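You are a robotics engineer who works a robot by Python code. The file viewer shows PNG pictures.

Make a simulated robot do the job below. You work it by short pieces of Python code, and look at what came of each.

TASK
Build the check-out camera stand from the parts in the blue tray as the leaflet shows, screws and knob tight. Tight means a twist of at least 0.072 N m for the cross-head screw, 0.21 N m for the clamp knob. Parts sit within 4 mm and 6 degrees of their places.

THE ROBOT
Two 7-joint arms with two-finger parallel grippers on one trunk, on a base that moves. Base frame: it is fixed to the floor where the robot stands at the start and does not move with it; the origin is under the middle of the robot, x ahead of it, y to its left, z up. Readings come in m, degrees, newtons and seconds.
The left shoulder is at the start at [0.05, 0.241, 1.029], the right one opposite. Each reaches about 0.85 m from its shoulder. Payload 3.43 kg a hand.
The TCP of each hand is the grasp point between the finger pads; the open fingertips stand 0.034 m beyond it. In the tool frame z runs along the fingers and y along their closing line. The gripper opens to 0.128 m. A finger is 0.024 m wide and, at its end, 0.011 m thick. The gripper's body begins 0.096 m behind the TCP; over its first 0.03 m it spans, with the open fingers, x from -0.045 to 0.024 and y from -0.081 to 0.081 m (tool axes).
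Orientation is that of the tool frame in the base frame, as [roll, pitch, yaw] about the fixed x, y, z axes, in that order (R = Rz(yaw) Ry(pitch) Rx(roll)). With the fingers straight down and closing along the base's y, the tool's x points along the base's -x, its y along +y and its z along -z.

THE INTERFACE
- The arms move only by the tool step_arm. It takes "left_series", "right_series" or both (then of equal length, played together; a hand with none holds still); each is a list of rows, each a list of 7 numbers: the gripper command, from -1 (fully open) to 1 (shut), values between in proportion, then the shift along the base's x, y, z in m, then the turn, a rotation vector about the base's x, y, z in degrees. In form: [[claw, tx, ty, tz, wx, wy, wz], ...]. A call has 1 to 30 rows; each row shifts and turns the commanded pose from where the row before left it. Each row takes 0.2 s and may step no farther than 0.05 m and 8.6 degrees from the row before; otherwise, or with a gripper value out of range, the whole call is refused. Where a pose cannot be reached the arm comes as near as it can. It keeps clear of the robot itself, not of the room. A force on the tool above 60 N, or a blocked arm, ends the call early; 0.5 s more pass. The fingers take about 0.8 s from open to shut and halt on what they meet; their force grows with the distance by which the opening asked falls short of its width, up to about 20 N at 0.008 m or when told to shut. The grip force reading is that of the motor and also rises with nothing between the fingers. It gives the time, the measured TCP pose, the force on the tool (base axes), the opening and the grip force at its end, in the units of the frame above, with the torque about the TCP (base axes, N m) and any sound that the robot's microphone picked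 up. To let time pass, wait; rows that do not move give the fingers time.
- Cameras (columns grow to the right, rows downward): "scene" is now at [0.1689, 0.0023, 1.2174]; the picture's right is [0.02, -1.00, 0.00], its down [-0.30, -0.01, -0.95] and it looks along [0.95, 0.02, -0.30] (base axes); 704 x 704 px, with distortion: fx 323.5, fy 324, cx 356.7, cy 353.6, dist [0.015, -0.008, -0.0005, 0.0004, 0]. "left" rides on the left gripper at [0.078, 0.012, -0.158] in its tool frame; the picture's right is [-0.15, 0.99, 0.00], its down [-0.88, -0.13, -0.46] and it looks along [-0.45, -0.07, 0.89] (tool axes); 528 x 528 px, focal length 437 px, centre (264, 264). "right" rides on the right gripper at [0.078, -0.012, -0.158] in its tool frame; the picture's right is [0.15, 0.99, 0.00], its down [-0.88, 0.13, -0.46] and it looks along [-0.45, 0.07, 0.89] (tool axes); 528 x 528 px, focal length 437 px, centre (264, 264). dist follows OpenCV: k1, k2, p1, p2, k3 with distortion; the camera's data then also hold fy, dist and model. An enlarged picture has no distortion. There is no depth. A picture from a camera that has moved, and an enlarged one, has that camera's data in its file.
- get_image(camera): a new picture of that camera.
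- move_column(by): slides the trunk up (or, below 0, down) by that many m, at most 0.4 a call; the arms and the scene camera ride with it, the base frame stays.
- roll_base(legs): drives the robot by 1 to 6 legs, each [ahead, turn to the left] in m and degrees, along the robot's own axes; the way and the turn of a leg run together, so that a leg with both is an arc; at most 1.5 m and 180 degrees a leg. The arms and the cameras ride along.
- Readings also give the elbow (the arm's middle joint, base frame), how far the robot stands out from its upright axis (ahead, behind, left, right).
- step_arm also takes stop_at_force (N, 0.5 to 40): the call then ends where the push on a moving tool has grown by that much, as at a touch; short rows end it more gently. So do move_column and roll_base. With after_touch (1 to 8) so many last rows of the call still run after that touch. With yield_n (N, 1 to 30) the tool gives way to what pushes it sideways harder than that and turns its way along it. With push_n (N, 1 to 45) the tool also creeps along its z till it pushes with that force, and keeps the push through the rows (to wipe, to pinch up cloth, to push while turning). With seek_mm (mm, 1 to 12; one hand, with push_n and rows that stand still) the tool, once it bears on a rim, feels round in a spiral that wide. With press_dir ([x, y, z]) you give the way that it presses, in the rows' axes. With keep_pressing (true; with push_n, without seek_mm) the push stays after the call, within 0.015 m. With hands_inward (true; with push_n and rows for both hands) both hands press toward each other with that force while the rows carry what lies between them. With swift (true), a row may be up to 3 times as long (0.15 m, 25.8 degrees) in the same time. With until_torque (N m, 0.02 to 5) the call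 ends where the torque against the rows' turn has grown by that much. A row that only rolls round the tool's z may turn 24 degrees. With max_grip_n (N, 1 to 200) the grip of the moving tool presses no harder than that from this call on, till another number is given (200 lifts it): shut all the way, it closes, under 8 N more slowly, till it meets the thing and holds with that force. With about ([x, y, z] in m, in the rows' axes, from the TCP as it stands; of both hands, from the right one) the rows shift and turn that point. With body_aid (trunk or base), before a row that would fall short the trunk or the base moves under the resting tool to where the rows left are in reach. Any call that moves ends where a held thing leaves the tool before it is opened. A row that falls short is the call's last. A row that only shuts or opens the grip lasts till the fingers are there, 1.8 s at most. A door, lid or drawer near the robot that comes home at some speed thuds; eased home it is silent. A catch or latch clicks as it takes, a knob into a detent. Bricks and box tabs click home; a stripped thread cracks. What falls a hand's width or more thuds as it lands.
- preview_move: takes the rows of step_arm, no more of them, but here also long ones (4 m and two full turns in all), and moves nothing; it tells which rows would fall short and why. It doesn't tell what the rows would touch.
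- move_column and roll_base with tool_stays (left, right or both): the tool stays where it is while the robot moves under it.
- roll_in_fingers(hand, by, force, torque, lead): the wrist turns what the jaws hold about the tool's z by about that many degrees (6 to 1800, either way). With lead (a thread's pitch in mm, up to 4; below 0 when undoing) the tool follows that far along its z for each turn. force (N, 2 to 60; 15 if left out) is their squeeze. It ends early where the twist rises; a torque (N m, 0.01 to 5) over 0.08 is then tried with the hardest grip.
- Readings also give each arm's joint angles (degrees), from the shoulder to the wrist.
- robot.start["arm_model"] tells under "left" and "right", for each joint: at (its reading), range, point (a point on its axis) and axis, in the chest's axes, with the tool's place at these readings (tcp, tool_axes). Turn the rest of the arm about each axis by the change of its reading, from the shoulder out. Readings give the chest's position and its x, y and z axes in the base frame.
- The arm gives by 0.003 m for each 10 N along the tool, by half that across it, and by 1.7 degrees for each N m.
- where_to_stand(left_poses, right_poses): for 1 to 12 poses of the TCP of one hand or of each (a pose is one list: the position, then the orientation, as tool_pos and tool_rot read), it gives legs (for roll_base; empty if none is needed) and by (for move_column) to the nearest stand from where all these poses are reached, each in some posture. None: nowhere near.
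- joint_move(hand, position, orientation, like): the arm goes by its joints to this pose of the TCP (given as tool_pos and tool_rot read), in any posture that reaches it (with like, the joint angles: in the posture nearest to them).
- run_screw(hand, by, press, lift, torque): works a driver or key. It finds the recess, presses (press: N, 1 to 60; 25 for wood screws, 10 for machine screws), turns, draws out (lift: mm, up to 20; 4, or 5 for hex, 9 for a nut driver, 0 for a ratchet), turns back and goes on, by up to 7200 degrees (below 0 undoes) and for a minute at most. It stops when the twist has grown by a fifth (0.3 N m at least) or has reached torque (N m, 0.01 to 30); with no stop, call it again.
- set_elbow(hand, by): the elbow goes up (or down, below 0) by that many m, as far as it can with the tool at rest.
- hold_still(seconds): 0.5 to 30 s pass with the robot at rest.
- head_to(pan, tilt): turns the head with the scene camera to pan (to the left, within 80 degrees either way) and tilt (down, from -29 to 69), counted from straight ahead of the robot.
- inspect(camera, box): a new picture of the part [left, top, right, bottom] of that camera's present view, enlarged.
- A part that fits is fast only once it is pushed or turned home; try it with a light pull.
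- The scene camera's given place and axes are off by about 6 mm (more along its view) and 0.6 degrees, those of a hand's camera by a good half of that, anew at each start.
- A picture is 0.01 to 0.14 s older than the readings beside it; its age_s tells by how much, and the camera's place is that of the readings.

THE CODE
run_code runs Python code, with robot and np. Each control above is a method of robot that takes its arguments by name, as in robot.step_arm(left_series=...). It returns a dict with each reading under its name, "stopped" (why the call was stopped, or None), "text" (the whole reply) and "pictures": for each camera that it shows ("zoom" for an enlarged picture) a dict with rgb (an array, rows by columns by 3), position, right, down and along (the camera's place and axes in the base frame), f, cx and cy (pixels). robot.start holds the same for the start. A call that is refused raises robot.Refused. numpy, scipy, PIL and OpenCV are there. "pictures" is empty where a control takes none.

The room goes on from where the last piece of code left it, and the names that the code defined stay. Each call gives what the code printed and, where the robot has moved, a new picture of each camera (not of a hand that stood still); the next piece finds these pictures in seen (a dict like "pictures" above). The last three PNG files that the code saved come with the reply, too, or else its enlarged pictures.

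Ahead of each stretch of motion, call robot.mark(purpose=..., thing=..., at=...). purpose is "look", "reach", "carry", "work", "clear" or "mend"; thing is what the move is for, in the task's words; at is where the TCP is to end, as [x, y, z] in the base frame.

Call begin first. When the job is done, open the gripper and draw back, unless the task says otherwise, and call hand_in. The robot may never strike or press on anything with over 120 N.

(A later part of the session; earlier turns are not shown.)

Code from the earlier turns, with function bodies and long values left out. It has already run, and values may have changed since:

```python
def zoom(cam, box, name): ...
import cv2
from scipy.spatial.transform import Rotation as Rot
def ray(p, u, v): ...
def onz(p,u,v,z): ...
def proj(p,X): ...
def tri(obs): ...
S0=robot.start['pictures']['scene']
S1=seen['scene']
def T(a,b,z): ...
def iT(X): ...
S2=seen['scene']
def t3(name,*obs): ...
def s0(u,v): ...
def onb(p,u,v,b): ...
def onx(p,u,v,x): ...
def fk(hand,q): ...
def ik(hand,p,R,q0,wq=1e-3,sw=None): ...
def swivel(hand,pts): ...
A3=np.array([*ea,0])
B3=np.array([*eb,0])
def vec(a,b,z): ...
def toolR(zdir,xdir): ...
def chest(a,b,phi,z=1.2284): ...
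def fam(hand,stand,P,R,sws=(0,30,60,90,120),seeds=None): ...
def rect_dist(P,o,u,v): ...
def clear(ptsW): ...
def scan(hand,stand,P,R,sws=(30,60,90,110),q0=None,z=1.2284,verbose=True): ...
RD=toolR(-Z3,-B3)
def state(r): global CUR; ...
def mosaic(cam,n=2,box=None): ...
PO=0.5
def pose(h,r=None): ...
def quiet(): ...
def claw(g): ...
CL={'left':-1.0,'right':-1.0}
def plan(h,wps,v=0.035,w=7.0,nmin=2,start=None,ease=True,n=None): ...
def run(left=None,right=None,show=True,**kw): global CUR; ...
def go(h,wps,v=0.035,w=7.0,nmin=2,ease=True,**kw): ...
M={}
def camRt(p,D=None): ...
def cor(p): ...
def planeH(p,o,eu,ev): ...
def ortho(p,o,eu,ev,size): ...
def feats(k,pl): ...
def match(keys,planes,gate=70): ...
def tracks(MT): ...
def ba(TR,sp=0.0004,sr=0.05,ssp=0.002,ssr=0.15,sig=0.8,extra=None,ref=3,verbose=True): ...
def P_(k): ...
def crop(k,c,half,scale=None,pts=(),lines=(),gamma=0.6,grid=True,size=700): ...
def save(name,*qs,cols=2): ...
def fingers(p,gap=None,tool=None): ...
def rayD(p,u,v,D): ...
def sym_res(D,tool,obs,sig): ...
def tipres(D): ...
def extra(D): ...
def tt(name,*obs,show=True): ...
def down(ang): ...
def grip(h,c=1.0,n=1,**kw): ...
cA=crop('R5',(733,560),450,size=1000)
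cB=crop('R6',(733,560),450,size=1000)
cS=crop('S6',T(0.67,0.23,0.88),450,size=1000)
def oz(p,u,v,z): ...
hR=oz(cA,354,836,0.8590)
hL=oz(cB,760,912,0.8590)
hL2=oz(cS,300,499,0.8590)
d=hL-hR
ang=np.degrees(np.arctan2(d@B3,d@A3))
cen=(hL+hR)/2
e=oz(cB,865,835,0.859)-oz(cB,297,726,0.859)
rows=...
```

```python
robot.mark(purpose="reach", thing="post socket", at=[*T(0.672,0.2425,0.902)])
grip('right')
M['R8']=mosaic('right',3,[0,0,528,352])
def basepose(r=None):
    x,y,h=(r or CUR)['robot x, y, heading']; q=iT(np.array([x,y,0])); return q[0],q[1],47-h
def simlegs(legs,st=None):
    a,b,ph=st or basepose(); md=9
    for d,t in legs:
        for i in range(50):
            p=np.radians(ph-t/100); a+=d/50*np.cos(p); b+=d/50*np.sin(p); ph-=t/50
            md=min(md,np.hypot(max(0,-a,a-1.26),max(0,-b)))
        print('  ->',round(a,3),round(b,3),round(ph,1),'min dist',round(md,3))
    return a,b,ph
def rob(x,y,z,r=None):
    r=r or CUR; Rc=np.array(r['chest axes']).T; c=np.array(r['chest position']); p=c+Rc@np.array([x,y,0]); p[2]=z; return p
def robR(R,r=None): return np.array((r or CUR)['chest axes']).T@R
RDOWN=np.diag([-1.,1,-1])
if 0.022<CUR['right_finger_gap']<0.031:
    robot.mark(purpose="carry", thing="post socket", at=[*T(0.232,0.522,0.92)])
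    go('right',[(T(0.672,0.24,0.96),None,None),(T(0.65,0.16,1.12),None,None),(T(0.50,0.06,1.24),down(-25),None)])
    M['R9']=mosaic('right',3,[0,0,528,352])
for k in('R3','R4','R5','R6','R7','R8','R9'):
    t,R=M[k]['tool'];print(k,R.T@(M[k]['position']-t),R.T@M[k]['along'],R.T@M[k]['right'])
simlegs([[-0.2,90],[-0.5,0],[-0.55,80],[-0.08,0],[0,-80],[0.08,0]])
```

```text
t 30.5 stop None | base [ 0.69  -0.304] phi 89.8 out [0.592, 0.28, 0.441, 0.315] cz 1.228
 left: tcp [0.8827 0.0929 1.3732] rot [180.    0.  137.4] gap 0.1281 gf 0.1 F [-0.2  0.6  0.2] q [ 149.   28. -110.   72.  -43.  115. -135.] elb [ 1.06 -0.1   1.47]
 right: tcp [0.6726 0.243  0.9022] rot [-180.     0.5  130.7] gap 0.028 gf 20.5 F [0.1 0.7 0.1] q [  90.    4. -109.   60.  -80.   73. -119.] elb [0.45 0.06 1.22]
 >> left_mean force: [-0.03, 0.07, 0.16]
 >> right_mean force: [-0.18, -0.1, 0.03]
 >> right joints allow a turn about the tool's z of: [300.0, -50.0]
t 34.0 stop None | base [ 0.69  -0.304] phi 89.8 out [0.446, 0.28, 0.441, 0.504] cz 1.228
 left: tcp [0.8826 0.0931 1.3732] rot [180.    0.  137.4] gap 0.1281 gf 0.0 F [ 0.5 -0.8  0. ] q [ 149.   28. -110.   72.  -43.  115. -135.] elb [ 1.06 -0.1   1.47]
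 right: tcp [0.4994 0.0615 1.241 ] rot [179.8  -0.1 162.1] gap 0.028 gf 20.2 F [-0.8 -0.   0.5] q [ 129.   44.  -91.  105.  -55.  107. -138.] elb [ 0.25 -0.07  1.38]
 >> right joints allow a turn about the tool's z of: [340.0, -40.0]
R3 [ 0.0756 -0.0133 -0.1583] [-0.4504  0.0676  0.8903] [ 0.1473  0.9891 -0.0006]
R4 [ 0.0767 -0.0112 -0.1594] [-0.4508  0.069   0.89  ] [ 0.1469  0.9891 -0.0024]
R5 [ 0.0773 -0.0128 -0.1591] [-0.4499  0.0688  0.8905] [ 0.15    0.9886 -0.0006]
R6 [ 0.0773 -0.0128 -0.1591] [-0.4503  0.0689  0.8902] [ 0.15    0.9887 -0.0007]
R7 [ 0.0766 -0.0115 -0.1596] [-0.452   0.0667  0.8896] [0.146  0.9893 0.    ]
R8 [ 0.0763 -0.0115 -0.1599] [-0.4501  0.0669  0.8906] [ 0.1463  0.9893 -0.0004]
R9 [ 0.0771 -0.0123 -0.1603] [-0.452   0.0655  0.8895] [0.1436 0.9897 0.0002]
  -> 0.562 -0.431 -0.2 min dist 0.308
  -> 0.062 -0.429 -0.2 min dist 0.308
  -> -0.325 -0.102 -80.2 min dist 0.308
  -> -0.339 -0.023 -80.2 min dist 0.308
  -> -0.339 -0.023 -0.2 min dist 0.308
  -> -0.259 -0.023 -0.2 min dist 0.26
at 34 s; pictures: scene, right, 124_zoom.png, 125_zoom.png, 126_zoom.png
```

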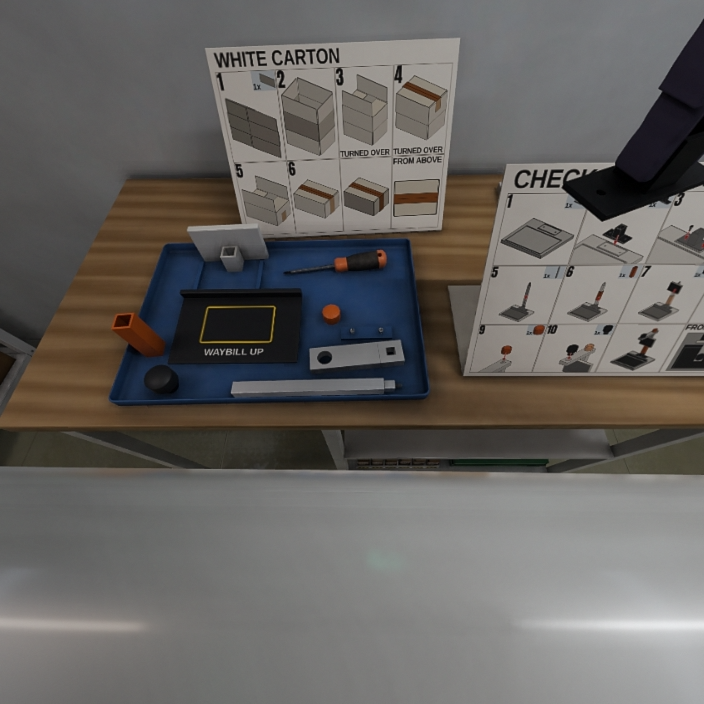

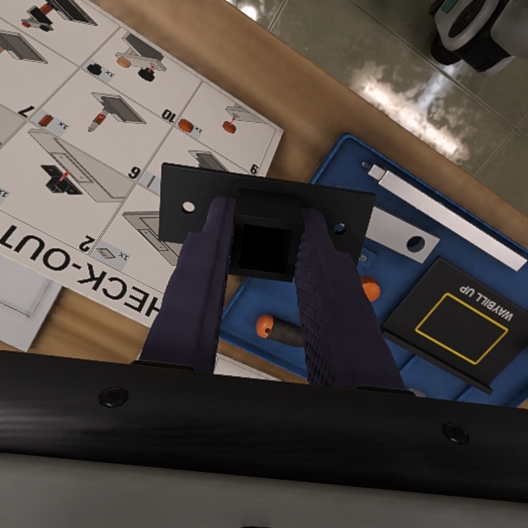

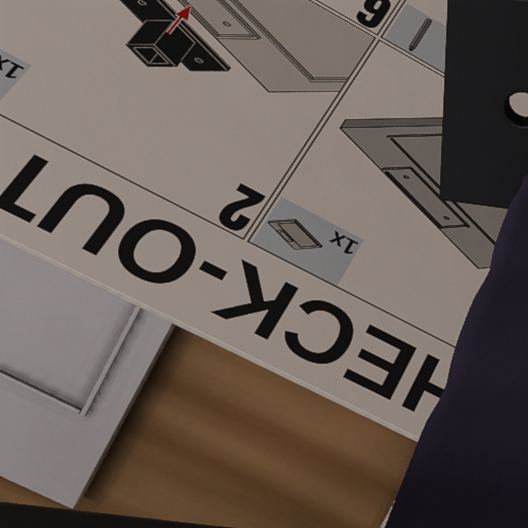

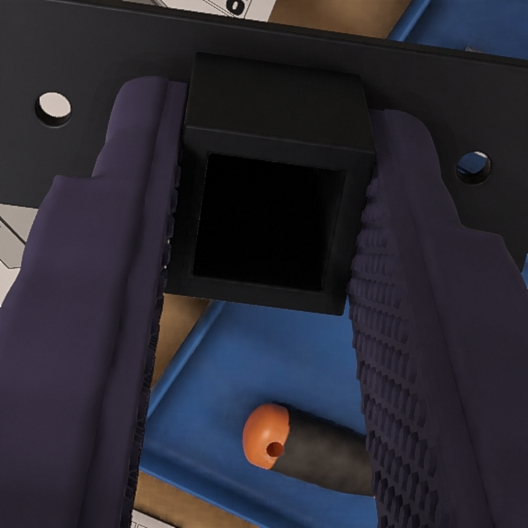

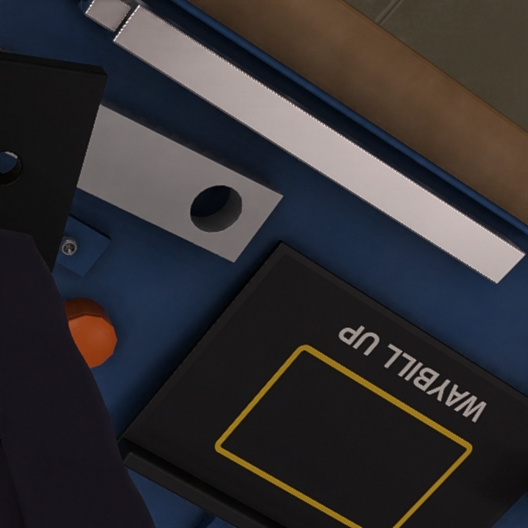

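```python
for z in(0.0,0.15,0.3,0.45): print(z,np.array(CUR['chest axes'])@(onz(seen['right'],478,73,z)-np.array(CUR['chest position'])),np.array(CUR['chest axes'])@(onz(seen['right'],432,52,z)-np.array(CUR['chest position'])))
state(robot.roll_base(legs=[[-0.2,90],[-0.5,0],[-0.55,80],[-0.08,0],[0,-80],[0.06,0]]))
STAND=4
state(robot.head_to(pan=-50,tilt=38))
```

```text
0.0 [ 0.0254  0.3449 -1.228 ] [ 0.0578  0.1925 -1.228 ]
0.15 [ 0.0547  0.2828 -1.078 ] [ 0.0835  0.1467 -1.078 ]
0.3 [ 0.0839  0.2207 -0.928 ] [ 0.1093  0.1009 -0.928 ]
0.45 [ 0.1131  0.1586 -0.778 ] [ 0.1351  0.0551 -0.778 ]
t 49.1 stop None | base [-0.296 -0.038] phi 1.3 out [0.447, 0.28, 0.442, 0.504] cz 1.228
 left: tcp [ 0.1097 -0.2227  1.372 ] rot [ 180.     0.  -134.3] gap 0.1281 gf 0.0 F [ 0.1 -0.4  0.3] q [ 149.   28. -110.   72.  -43.  115. -135.] elb [-0.08 -0.41  1.47]
 right: tcp [0.0656 0.1587 1.2414] rot [ 179.7   -0.5 -110. ] gap 0.028 gf 20.1 F [ 0.9 -0.3 -0.5] q [ 129.   44.  -91.  105.  -55.  108. -138.] elb [-0.07  0.41  1.38]
 >> cut short: leg 3
t 50.6 stop None | base [-0.295 -0.038] phi 1.3 out [0.445, 0.28, 0.442, 0.504] cz 1.228
 left: tcp [ 0.108  -0.2228  1.374 ] rot [-180.    -0.1 -134.4] gap 0.1281 gf 0.0 F [ 0.2 -0.2  0.2] q [ 149.   28. -110.   72.  -43.  115. -135.] elb [-0.08 -0.41  1.47]
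 right: tcp [0.0641 0.1582 1.2419] rot [ 179.8   -0.4 -110. ] gap 0.028 gf 19.6 F [ 0.1 -0.1 -0.8] q [ 129.   44.  -91.  105.  -55.  108. -138.] elb [-0.07  0.41  1.38]
at 51 s; pictures: scene, right, left
```

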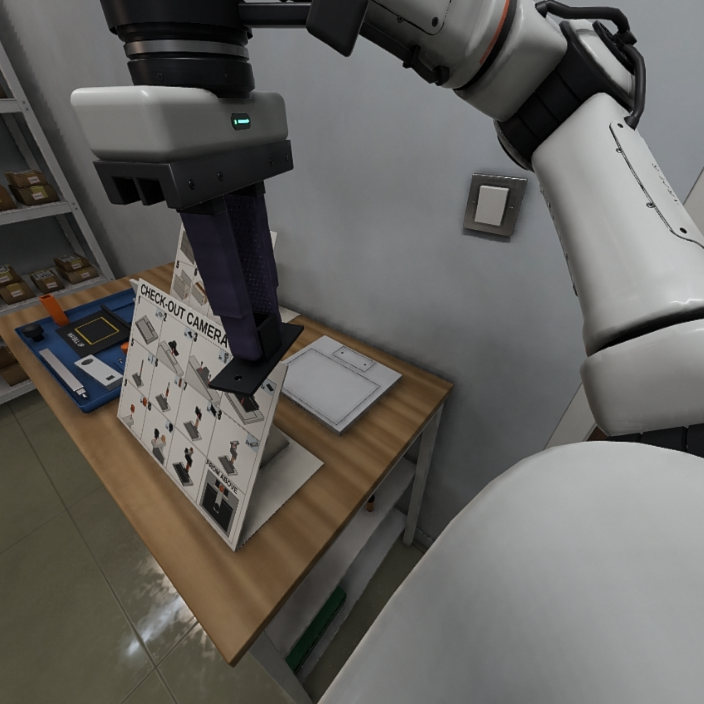

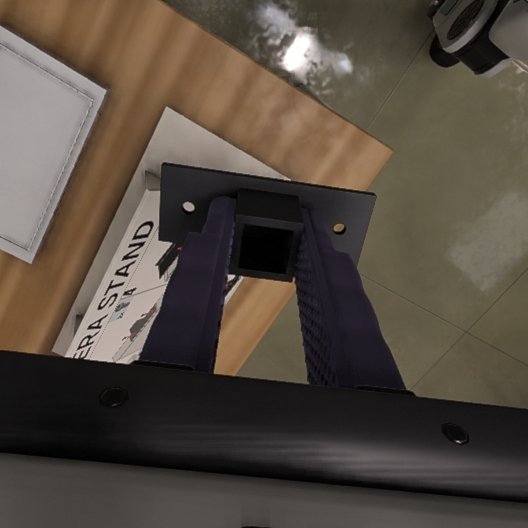

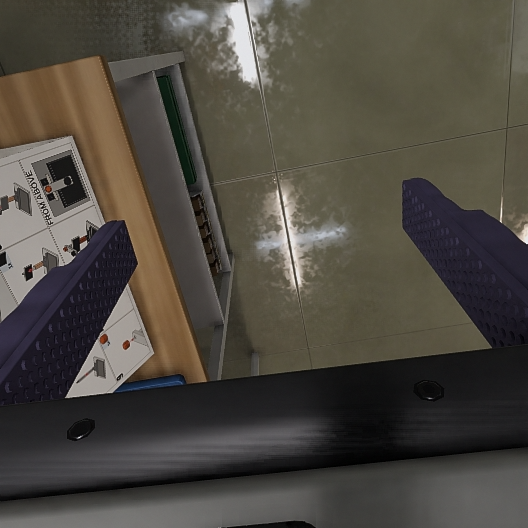

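```python
M['S10']=mosaic('scene',3,[270,300,460,445]);M['R10']=mosaic('right',3,[0,0,528,352])
S10=dict(seen['scene'],cam='scene');S0c=dict(S0,cam='scene');S2c=dict(S2,cam='scene');S1c=dict(S1,cam='scene')
print(M['S10']['rgb'].shape)
cP=crop('S10',T(0.235,0.46,0.868),800,size=1200,gamma=1);save('a.png',cP)
tt('switch',(S0c,510,240),(S2c,673,107),(S10,490,206))
tt('sw plate TL',(S0c,495,221),(S10,473,173));tt('sw plate BR',(S0c,527,260),(S10,511,237))
tt('table BR',(S0c,492,391),(S10,454,384));tt('table FR',(S0c,320,514),(S10,228,661),(dict(seen['right'],cam='right'),392,150),(dict(seen['left'],cam='left'),101,56))
tt('leaf TR',(S0c,376,307),(S10,287,362))
```

```text
(1999, 2001, 3)
switch         [0.0382 0.6093 1.243 ] [1.13 0.75 1.6 ]
sw plate TL    [0.0731 0.5956 1.2877] [0.38 0.38]
sw plate BR    [-0.0044  0.6195  1.1977] [0.51 0.51]
table BR       [0.0292 0.6098 0.8502] [1.54 1.54]
table FR       [ 0.016  -0.005   0.8455] [1.77 2.2  2.9  3.74]
leaf TR        [0.1179 0.2216 1.1162] [0.08 0.08]
at 51 s; pictures: a.png
```

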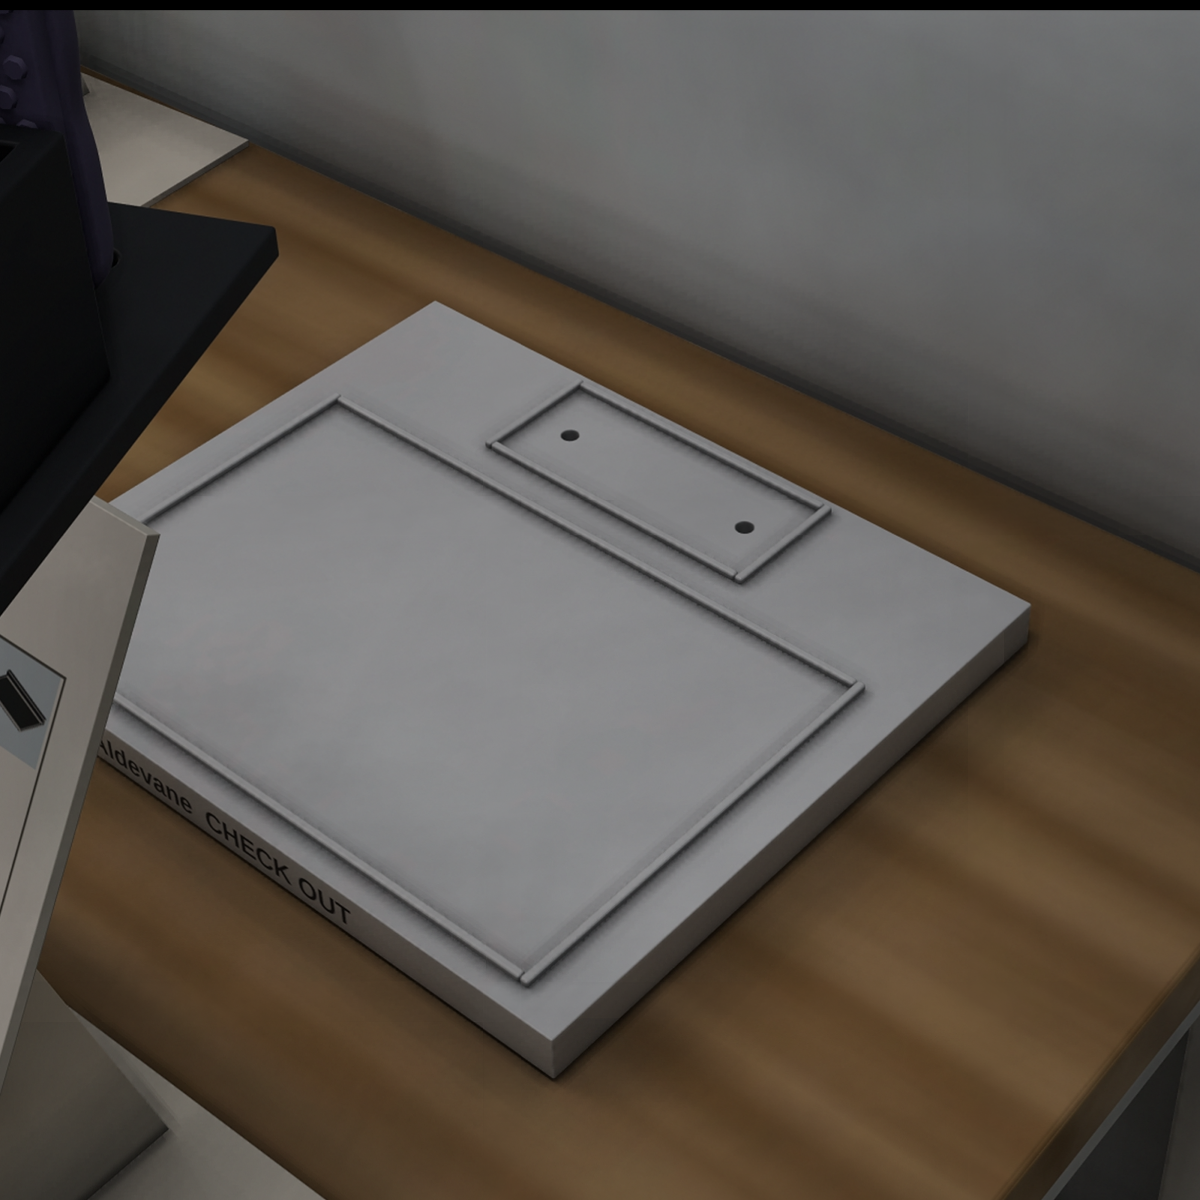

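```python
for z in (0.865,0.87):
    print(z)
    for nm,uv in dict(FR=(553,1040),BR=(1031,604),BL=(435,301),h1=(569.5,435.5),h2=(744.5,527.5),nFL=(491,443),nFR=(738,577),nBR=(826,508),nBL=(581,384),pBL=(339,399),pBR=(859,686),pFR=(525,979)).items():
        print(' ',nm,iT(oz(cP,*uv,z)))
print('bottom',iT(oz(cP,554,1079,0.85)),iT(oz(cP,1029,641,0.85)))
print('table back edge',iT(oz(cP,1199,571,0.85)),iT(oz(cP,250,141,0.85)),iT(oz(cP,700,350,0.85)))
for nm,uv,uv2 in [('FR',(342,472),(553,1040)),('BR',(629,329),(1031,604)),('BL',(231,207),(435,301)),('h1',(323,257),(569.5,435.5)),('h2',(440,294),(744.5,527.5))]:
    tt(nm,(S0c,*s0(*uv)),(cP,*uv2))
# wall foot from this view
print('skirting',iT(oz(S10,428,551,0)),iT(oz(S0c,506,640,0)),iT(oz(S0c,520,652,0)),iT(oz(S0c,533,662,0)))
for st in [basepose(),(-0.235,-0.036,1.3),(-0.22,-0.03,5)]:
    print(st);scan('right',st,T(0.295,0.525,0.90),RD,sws=(60,100,120));scan('right',st,T(0.26,0.525,1.2),RD,sws=(100,))
save('a.png',crop(dict(seen['scene'],cam='scene'),(420,470),130,size=800))
```

```text
0.865
  FR [0.1336 0.3259 0.865 ]
  BR [0.1323 0.5462 0.865 ]
  BL [0.3928 0.5485 0.865 ]
  h1 [0.301  0.5194 0.865 ]
  h2 [0.2245 0.5188 0.865 ]
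  nFL [0.3188 0.4995 0.865 ]
  nFR [0.2108 0.4984 0.865 ]
  nBR [0.2101 0.5435 0.865 ]
  nBL [0.3175 0.544  0.865 ]
  pBL [0.3767 0.4844 0.865 ]
  pBR [0.1516 0.4824 0.865 ]
  pFR [0.1528 0.3361 0.865 ]
0.87
  FR [0.1308 0.323  0.87  ]
  BR [0.1294 0.5411 0.87  ]
  BL [0.3875 0.5435 0.87  ]
  h1 [0.2965 0.5147 0.87  ]
  h2 [0.2208 0.5141 0.87  ]
  nFL [0.3141 0.495  0.87  ]
  nFR [0.2072 0.4939 0.87  ]
  nBR [0.2066 0.5385 0.87  ]
  nBL [0.3129 0.539  0.87  ]
  pBL [0.3714 0.48   0.87  ]
  pBR [0.1485 0.478  0.87  ]
  pFR [0.1498 0.3331 0.87  ]
bottom [0.1334 0.3252 0.85  ] [0.1315 0.546  0.85  ]
table back edge [0.1075 0.6094 0.85  ] [0.5502 0.5992 0.85  ] [0.3117 0.6022 0.85  ]
FR             [0.1321 0.3236 0.8685] [0.48 0.48]
BR             [0.1301 0.5411 0.8698] [0.65 0.65]
BL             [0.3894 0.5447 0.8687] [0.47 0.47]
h1             [0.2973 0.5149 0.8696] [0.5 0.5]
h2             [0.2213 0.5141 0.8698] [0.4 0.4]
skirting [-0.0244  0.611   0.    ] [-0.111   0.6338  0.    ] [-0.1561  0.6315  0.    ] [-0.1946  0.6326  0.    ]
(np.float64(-0.2952712274339671), np.float64(-0.0380465799992392), 1.2999999999999972)
   sw 60 [  76.   30.  -26.    8. -148.   79. -118.] err 4.5 5.9 elbow [0.01 0.36 1.18] clr [0.101 0.246 0.065]
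   sw 100 [  78.   32.  -66.    8. -109.   77. -117.] err 4.5 5.9 elbow [0.01 0.36 1.18] clr [0.101 0.246 0.065]
   sw 120 [  80.   32.  -90.    8.  -86.   75. -116.] err 4.5 5.9 elbow [0.01 0.36 1.18] clr [0.101 0.246 0.065]
   sw 100 [ 112.   33.  -85.    8. -105.  105. -118.] err 4.3 5.6 elbow [-0.    0.36  1.33] clr [0.196 0.417 0.064]
(-0.235, -0.036, 1.3)
   sw 60 [  63.   46.  -44.   39. -121.   91. -106.] err 0.0 0.0 elbow [0.01 0.43 1.14] clr [0.13 0.22 0.05]
   sw 100 [  82.   51.  -96.   39.  -84.   78. -103.] err 0.0 0.0 elbow [0.01 0.44 1.2 ] clr [0.149 0.22  0.05 ]
   sw 120 [  91.   49. -122.   39.  -64.   72. -105.] err 0.0 0.0 elbow [0.02 0.43 1.22] clr [0.151 0.22  0.05 ]
   sw 100 [ 125.   48. -120.   38.  -74.  106. -105.] err 0.0 0.0 elbow [-0.01  0.43  1.35] clr [0.203 0.402 0.05 ]
(-0.22, -0.03, 5)
   sw 60 [  64.   43.  -46.   42. -121.   92. -104.] err 0.0 0.0 elbow [0.01 0.43 1.14] clr [0.138 0.22  0.05 ]
   sw 100 [  82.   48.  -97.   42.  -84.   78. -101.] err 0.0 0.0 elbow [0.01 0.45 1.2 ] clr [0.157 0.22  0.05 ]
   sw 120 [  92.   45. -123.   42.  -65.   71. -103.] err 0.0 0.0 elbow [0.02 0.44 1.23] clr [0.159 0.22  0.05 ]
   sw 100 [ 124.   46. -118.   41.  -73.  106. -103.] err 0.0 0.0 elbow [-0.01  0.44  1.35] clr [0.207 0.402 0.05 ]
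at 51 s; pictures: a.png
```

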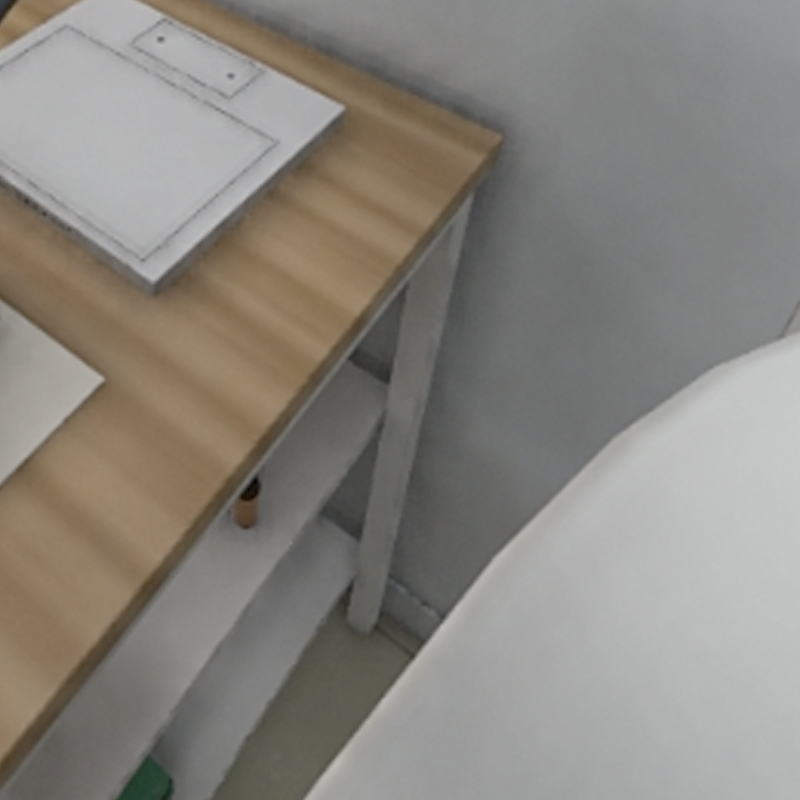

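```python
WALL=0.612
robot.mark(purpose="carry", thing="post socket", at=[*T(0.259,0.5145,0.917)])
state(robot.roll_base(legs=[[0.095,-4]]));STAND=5
go('right',[(T(0.21,0.33,1.21),down(-45),None),(T(0.25,0.46,1.10),down(0),None),(T(0.259,0.5145,0.99),down(0.5),None)],w=7.5)
M['R11']=mosaic('right',3,[0,0,528,352]);M['S11']=mosaic('scene',2,[270,280,460,470])
save('a.png',crop('R11',(733,500),500,size=1100,gamma=0.8))
```

```text
t 53.9 stop stopped in leg 1: the robot was blocked (the scanner: something stands in the base's way); the commanded pose is now the measured one | base [-0.262 -0.041] phi 2.8 out [0.445, 0.28, 0.442, 0.504] cz 1.2292
 left: tcp [ 0.1476 -0.2118  1.3739] rot [-179.9   -0.1 -135.8] gap 0.1281 gf 0.0 F [-0.5  0.5 -0.8] q [ 149.   28. -110.   72.  -43.  115. -135.] elb [-0.04 -0.4   1.47]
 right: tcp [0.0923 0.1681 1.2417] rot [ 179.8   -0.5 -111.2] gap 0.028 gf 20.0 F [ 0.1 -0.1 -1. ] q [ 129.   44.  -91.  105.  -55.  108. -138.] elb [-0.05  0.42  1.38]
 >> stops so far: 1
 >> stopped in leg 1: the robot was blocked (the scanner: something stands in the base's way); the commanded pose is now the measured one
t 58.6 stop None | base [-0.262 -0.041] phi 2.8 out [0.612, 0.28, 0.441, 0.577] cz 1.2273
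 left: tcp [ 0.1476 -0.2118  1.3739] rot [-179.9   -0.1 -135.8] gap 0.1281 gf 0.0 F [-0.6  0.4  0.7] q [ 149.   28. -110.   72.  -43.  116. -135.] elb [-0.04 -0.4   1.47]
 right: tcp [0.2587 0.517  0.99  ] rot [-179.8    0.2  136.1] gap 0.028 gf 19.8 F [-0.1 -0.4 -0.3] q [ 101.   52. -115.   48.  -74.   83.  -99.] elb [-0.03  0.45  1.26]
 >> right joints allow a turn about the tool's z of: [270.0, -70.0]
 >> stops so far: 1
at 59 s; pictures: scene, right, left, a.png
```

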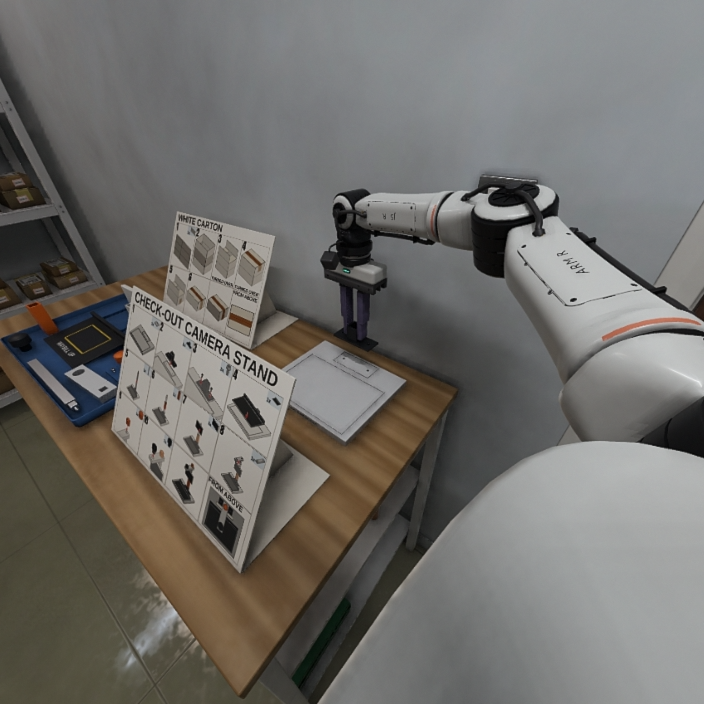

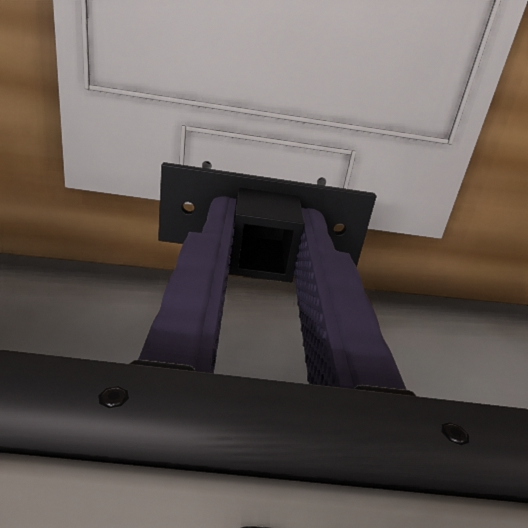

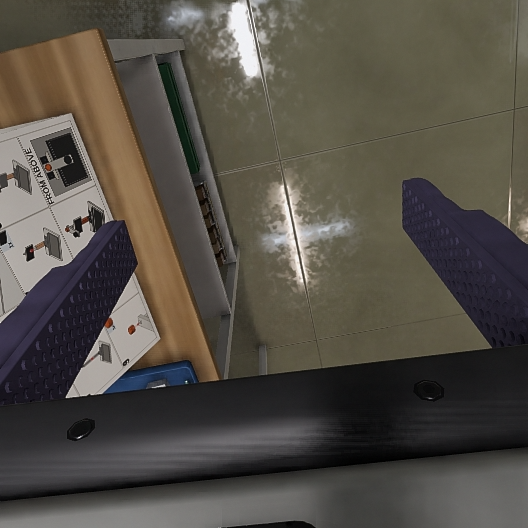

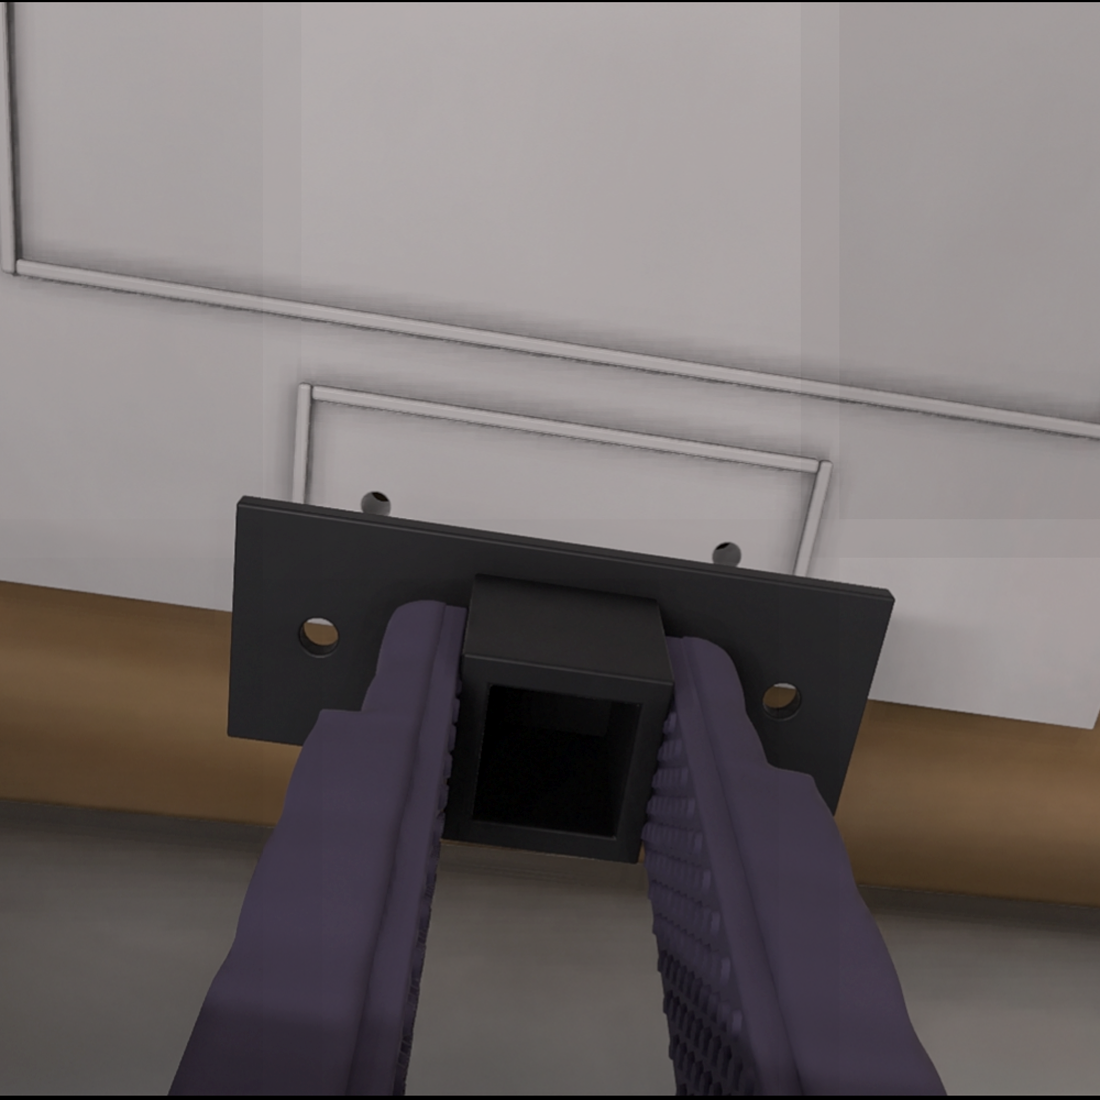

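```python
def circ(k,c,rad,dark=True,pol=None):
    """subpixel ellipse centre round c (px) from radial edges"""
    p=M[k] if isinstance(k,str) else k
    g=cv2.GaussianBlur(p['rgb'].astype(np.float32).mean(2),(0,0),0.7)
    from scipy.ndimage import map_coordinates
    c=np.array(c,float)
    for it in range(3):
        P=[]
        for th in np.linspace(0,2*np.pi,72,endpoint=False):
            rr=np.linspace(rad*0.7,rad*1.3,61);d=np.array([np.cos(th),np.sin(th)])
            v=map_coordinates(g,[c[1]-PO+rr*d[1],c[0]-PO+rr*d[0]],order=1);gr=np.gradient(v)*(1 if dark else -1)
            i=np.argmax(gr)
            if gr[i]>0.1 and 0<i<60:P.append(c+rr[i]*d)
        P=np.array(P,np.float32);e=cv2.fitEllipse(P)
        rr=np.linalg.norm(P-e[0],axis=1);k_=np.abs(rr-np.median(rr))<0.15*rad
        e=cv2.fitEllipse(P[k_]);c=np.array(e[0])
    return c,e[1]
c11=crop('R11',(733,500),500,size=1100,gamma=0.8)
b1,e1=circ(c11,(376,505),15);b2,e2=circ(c11,(727,556),15);print(b1,e1,b2,e2)
f1,e1=circ(c11,(319,637),20);f2,e2=circ(c11,(782,701),20);print(f1,e1,f2,e2)
for z in(0.868,0.870,0.872):
    B1,B2=oz(c11,*b1,z),oz(c11,*b2,z);d=B2-B1;print(z,iT(B1),iT(B2),np.linalg.norm(d),np.degrees(np.arctan2(d@B3,d@A3)))
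tt('h2',(c11,*b1),(cP,744.5,527.5));tt('h1',(c11,*b2),(cP,569.5,435.5))
for z in(0.9445,0.9465,0.9485):
    F1,F2=oz(c11,*f1,z),oz(c11,*f2,z);d=F2-F1;print(z,iT(F1),iT(F2),np.linalg.norm(d),np.degrees(np.arctan2(d@B3,d@A3)))
    e=oz(c11,894,598,z)-oz(c11,237,504,z);print('   front edge',np.linalg.norm(e),np.degrees(np.arctan2(e@B3,e@A3)))
e=oz(c11,1099,432,0.8715)-oz(c11,20,267,0.8715);print('platen rim',np.degrees(np.arctan2(e@B3,e@A3)))
print('nest',iT(oz(c11,305,392,0.8715)),iT(oz(c11,824,468,0.8715)))
print('back edge',iT(oz(c11,0,800,0.852)),iT(oz(c11,1099,905,0.852)))
cS=crop('S11',T(0.259,0.515,0.91),280,size=900,gamma=0.8);save('a.png',cS)
```

```text
[375.4049 508.0136] (30.053810119628906, 32.699501037597656) [726.5579 558.1434] (27.672456741333008, 32.92352294921875)
[319.8402 637.7099] (34.510040283203125, 42.28409957885742) [783.0419 702.5541] (31.68106460571289, 36.36448287963867)
0.868 [0.2212 0.5168 0.868 ] [0.2964 0.5176 0.868 ] 0.07517577409640534 0.552337685819764
0.87 [0.2214 0.5163 0.87  ] [0.296 0.517 0.87 ] 0.07463491586183323 0.5523376858196657
0.872 [0.2216 0.5157 0.872 ] [0.2957 0.5164 0.872 ] 0.07409405762726141 0.5523376858198106
h2             [0.2217 0.5162 0.8685] [0.64 0.64]
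h1             [0.2969 0.5166 0.8689] [0.99 0.99]
0.9445 [0.2211 0.5174 0.9445] [0.2967 0.5185 0.9445] 0.07556714137553466 0.8135304871008832
   front edge 0.10271153067737342 0.6178488802729684
0.9465 [0.2214 0.5167 0.9465] [0.2962 0.5177 0.9465] 0.0748170468462247 0.8135304871009857
   front edge 0.10169199552154028 0.6178488802729387
0.9485 [0.2217 0.5159 0.9485] [0.2957 0.5169 0.9485] 0.07406695231691442 0.8135304871008638
   front edge 0.10067246036570716 0.6178488802729084
platen rim 0.5818882561753863
nest [0.2059 0.4944 0.8715] [0.3118 0.4953 0.8715]
back edge [0.1334 0.6065 0.852 ] [0.4124 0.5995 0.852 ]
at 59 s; pictures: a.png
```

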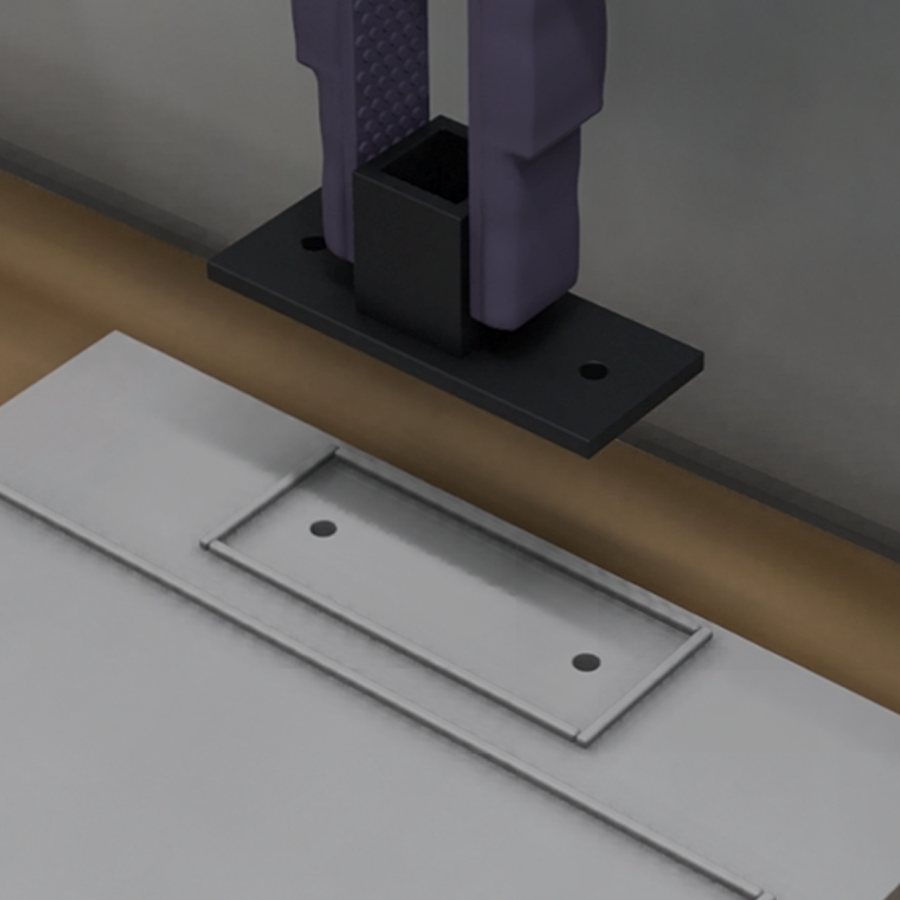

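```python
def rel(h,d,n=None,rot=None,v=0.02,c=None,**kw):
    p,R=pose(h)
    R1=Rot.from_rotvec(np.radians(rot)).as_matrix()@R if rot is not None else R
    return run(**{h:plan(h,[(p+np.array(d),R1,c)],v=v,n=n)},**kw)
rel('right',vec(0,-0.0017,-0.066))
M['R12']=mosaic('right',2,[130,110,410,300]);M['S12']=mosaic('scene',1,[320,325,400,405])
print(M['R12']['rgb'].shape)
c12=crop('R12',T(0.259,0.515,0.875),480,size=1200,gamma=0.7);save('a.png',c12)
save('b.png',crop('S12',T(0.259,0.515,0.88),300,size=800,gamma=0.7))
```

```text
t 60.1 stop None | base [-0.262 -0.041] phi 2.8 out [0.611, 0.28, 0.441, 0.572] cz 1.2273
 left: tcp [ 0.1477 -0.2117  1.3738] rot [-179.9   -0.1 -135.8] gap 0.1281 gf 0.0 F [ 0.5 -0.3 -0.2] q [ 149.   28. -110.   72.  -43.  116. -135.] elb [-0.04 -0.4   1.47]
 right: tcp [0.2593 0.5142 0.9217] rot [-179.7    0.2  136.2] gap 0.028 gf 20.4 F [ 0.4  0.  -0.6] q [  93.   51. -114.   47.  -73.   75.  -99.] elb [-0.02  0.45  1.23]
 >> right joints allow a turn about the tool's z of: [270.0, -70.0]
 >> stops so far: 1
(1014, 1014, 3)
at 60 s; pictures: scene, right, a.png, b.png
```

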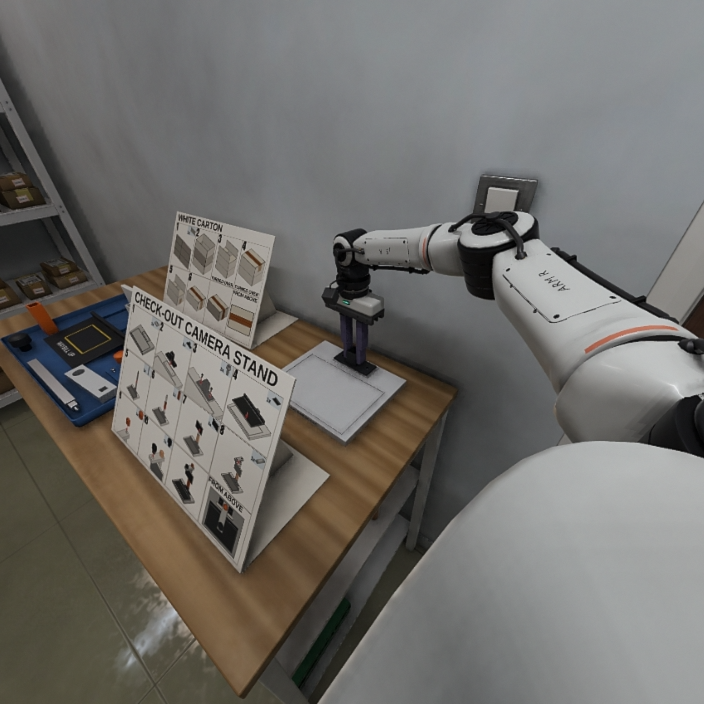

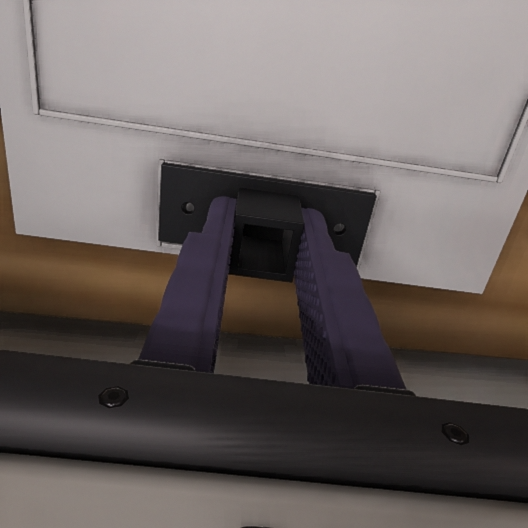

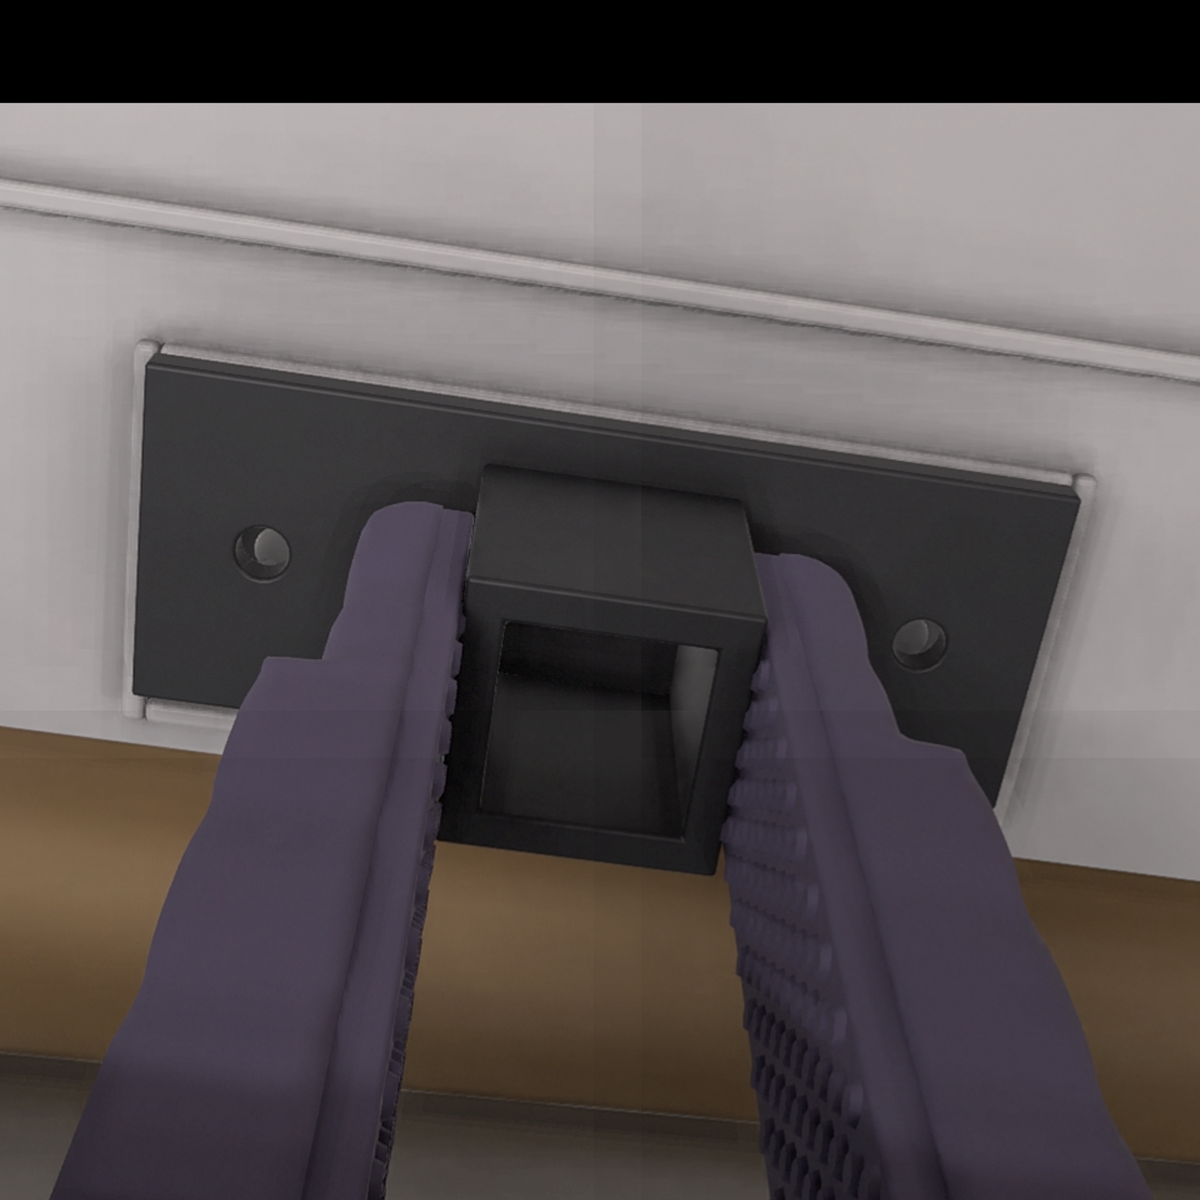

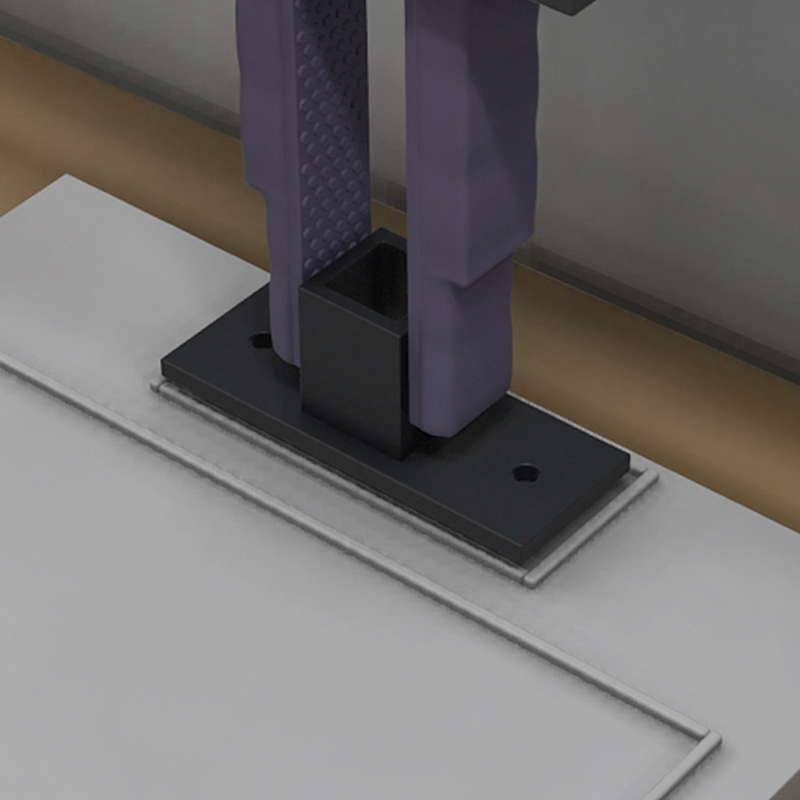

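```python
zf=0.8772
F=[oz(c12,*uv,zf) for uv in[(147,367),(133,693),(1080,498)]];N=[oz(c12,*uv,0.8705) for uv in[(147,349),(134,711),(1085,484)]]
for x in F+N:print(iT(x))
H=[oz(c12,262,553,zf),oz(c12,920,644,zf)];print([iT(x) for x in H],np.linalg.norm(H[0]-H[1]))
print('flange centre',iT((F[1]+F[2])/2),'nest centre',iT((N[1]+N[2])/2),'holes',iT((H[0]+H[1])/2))
cs=crop('S12',T(0.259,0.515,0.88),300,size=800,gamma=0.7)
tt('fl FR',(c12,147,367),(cs,523,549));tt('fl BR',(c12,133,693),(cs,630,457));tt('fl FL',(c12,1080,498),(cs,161,363))
tt('n FR',(c12,147,349),(cs,531,578));tt('n BR',(c12,134,711),(cs,653,475));tt('n FL',(c12,1085,484),(cs,156,384))
quiet()
```

```text
[0.207  0.4943 0.8772]
[0.2066 0.533  0.8772]
[0.3099 0.4949 0.8772]
[0.2057 0.4942 0.8705]
[0.2054 0.5387 0.8705]
[0.3121 0.4952 0.8705]
[array([0.2205, 0.5137, 0.8772]), array([0.2961, 0.5145, 0.8772])] 0.07563048147277729
flange centre [0.2582 0.514  0.8772] nest centre [0.2588 0.5169 0.8705] holes [0.2583 0.5141 0.8772]
fl FR          [0.2077 0.4933 0.8788] [0.56 0.56]
fl BR          [0.2072 0.5315 0.8794] [0.45 0.45]
fl FL          [0.3101 0.4937 0.8791] [1.04 1.04]
n FR           [0.206  0.4937 0.8711] [0.36 0.36]
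n BR           [0.2056 0.5383 0.8705] [0.35 0.35]
n FL           [0.3126 0.4943 0.8714] [1.04 1.04]
at 60 s; pictures: q.png
```

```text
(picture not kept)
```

```python
rows=[[1,*vec(0.0005,0.002,-0.001),0,0,0],[1,0,0,-0.001,0,0,0]]+[[1,0,0,-0.0015,0,0,0]]*6
run(right=rows,stop_at_force=5)
M['R13']=mosaic('right',2,[130,110,410,300]);M['S13']=mosaic('scene',1,[320,325,400,405])
c13=crop('R13',(507,370),480,size=1200,gamma=0.6);save('a.png',c13)
save('b.png',crop('S13',T(0.259,0.515,0.88),250,size=800,gamma=0.7))
```

```text
t 62.0 stop stopped in row 7 (right hand): the force on the tool changed by as much as was asked; the commanded pose now lies on the row's line, as far along as the tool got | base [-0.262 -0.041] phi 2.8 out [0.612, 0.28, 0.441, 0.576] cz 1.2272
 left: tcp [ 0.1474 -0.212   1.3739] rot [-179.9   -0.1 -135.8] gap 0.1281 gf 0.1 F [-1.1  0.3 -0.1] q [ 149.   28. -110.   72.  -43.  116. -135.] elb [-0.04 -0.4   1.47]
 right: tcp [0.2605 0.5158 0.9189] rot [-179.8    0.1  136.1] gap 0.028 gf 19.8 F [-0.9  0.4  0.6] q [  92.   51. -114.   45.  -73.   75. -100.] elb [-0.02  0.44  1.23]
 >> right joints allow a turn about the tool's z of: [270.0, -70.0]
 >> stops so far: 1
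 >> stopped in row 7 (right hand): the force on the tool changed by as much as was asked; the commanded pose now lies on the row's line, as far along as the tool got
at 62 s; pictures: scene, right, a.png, b.png
```

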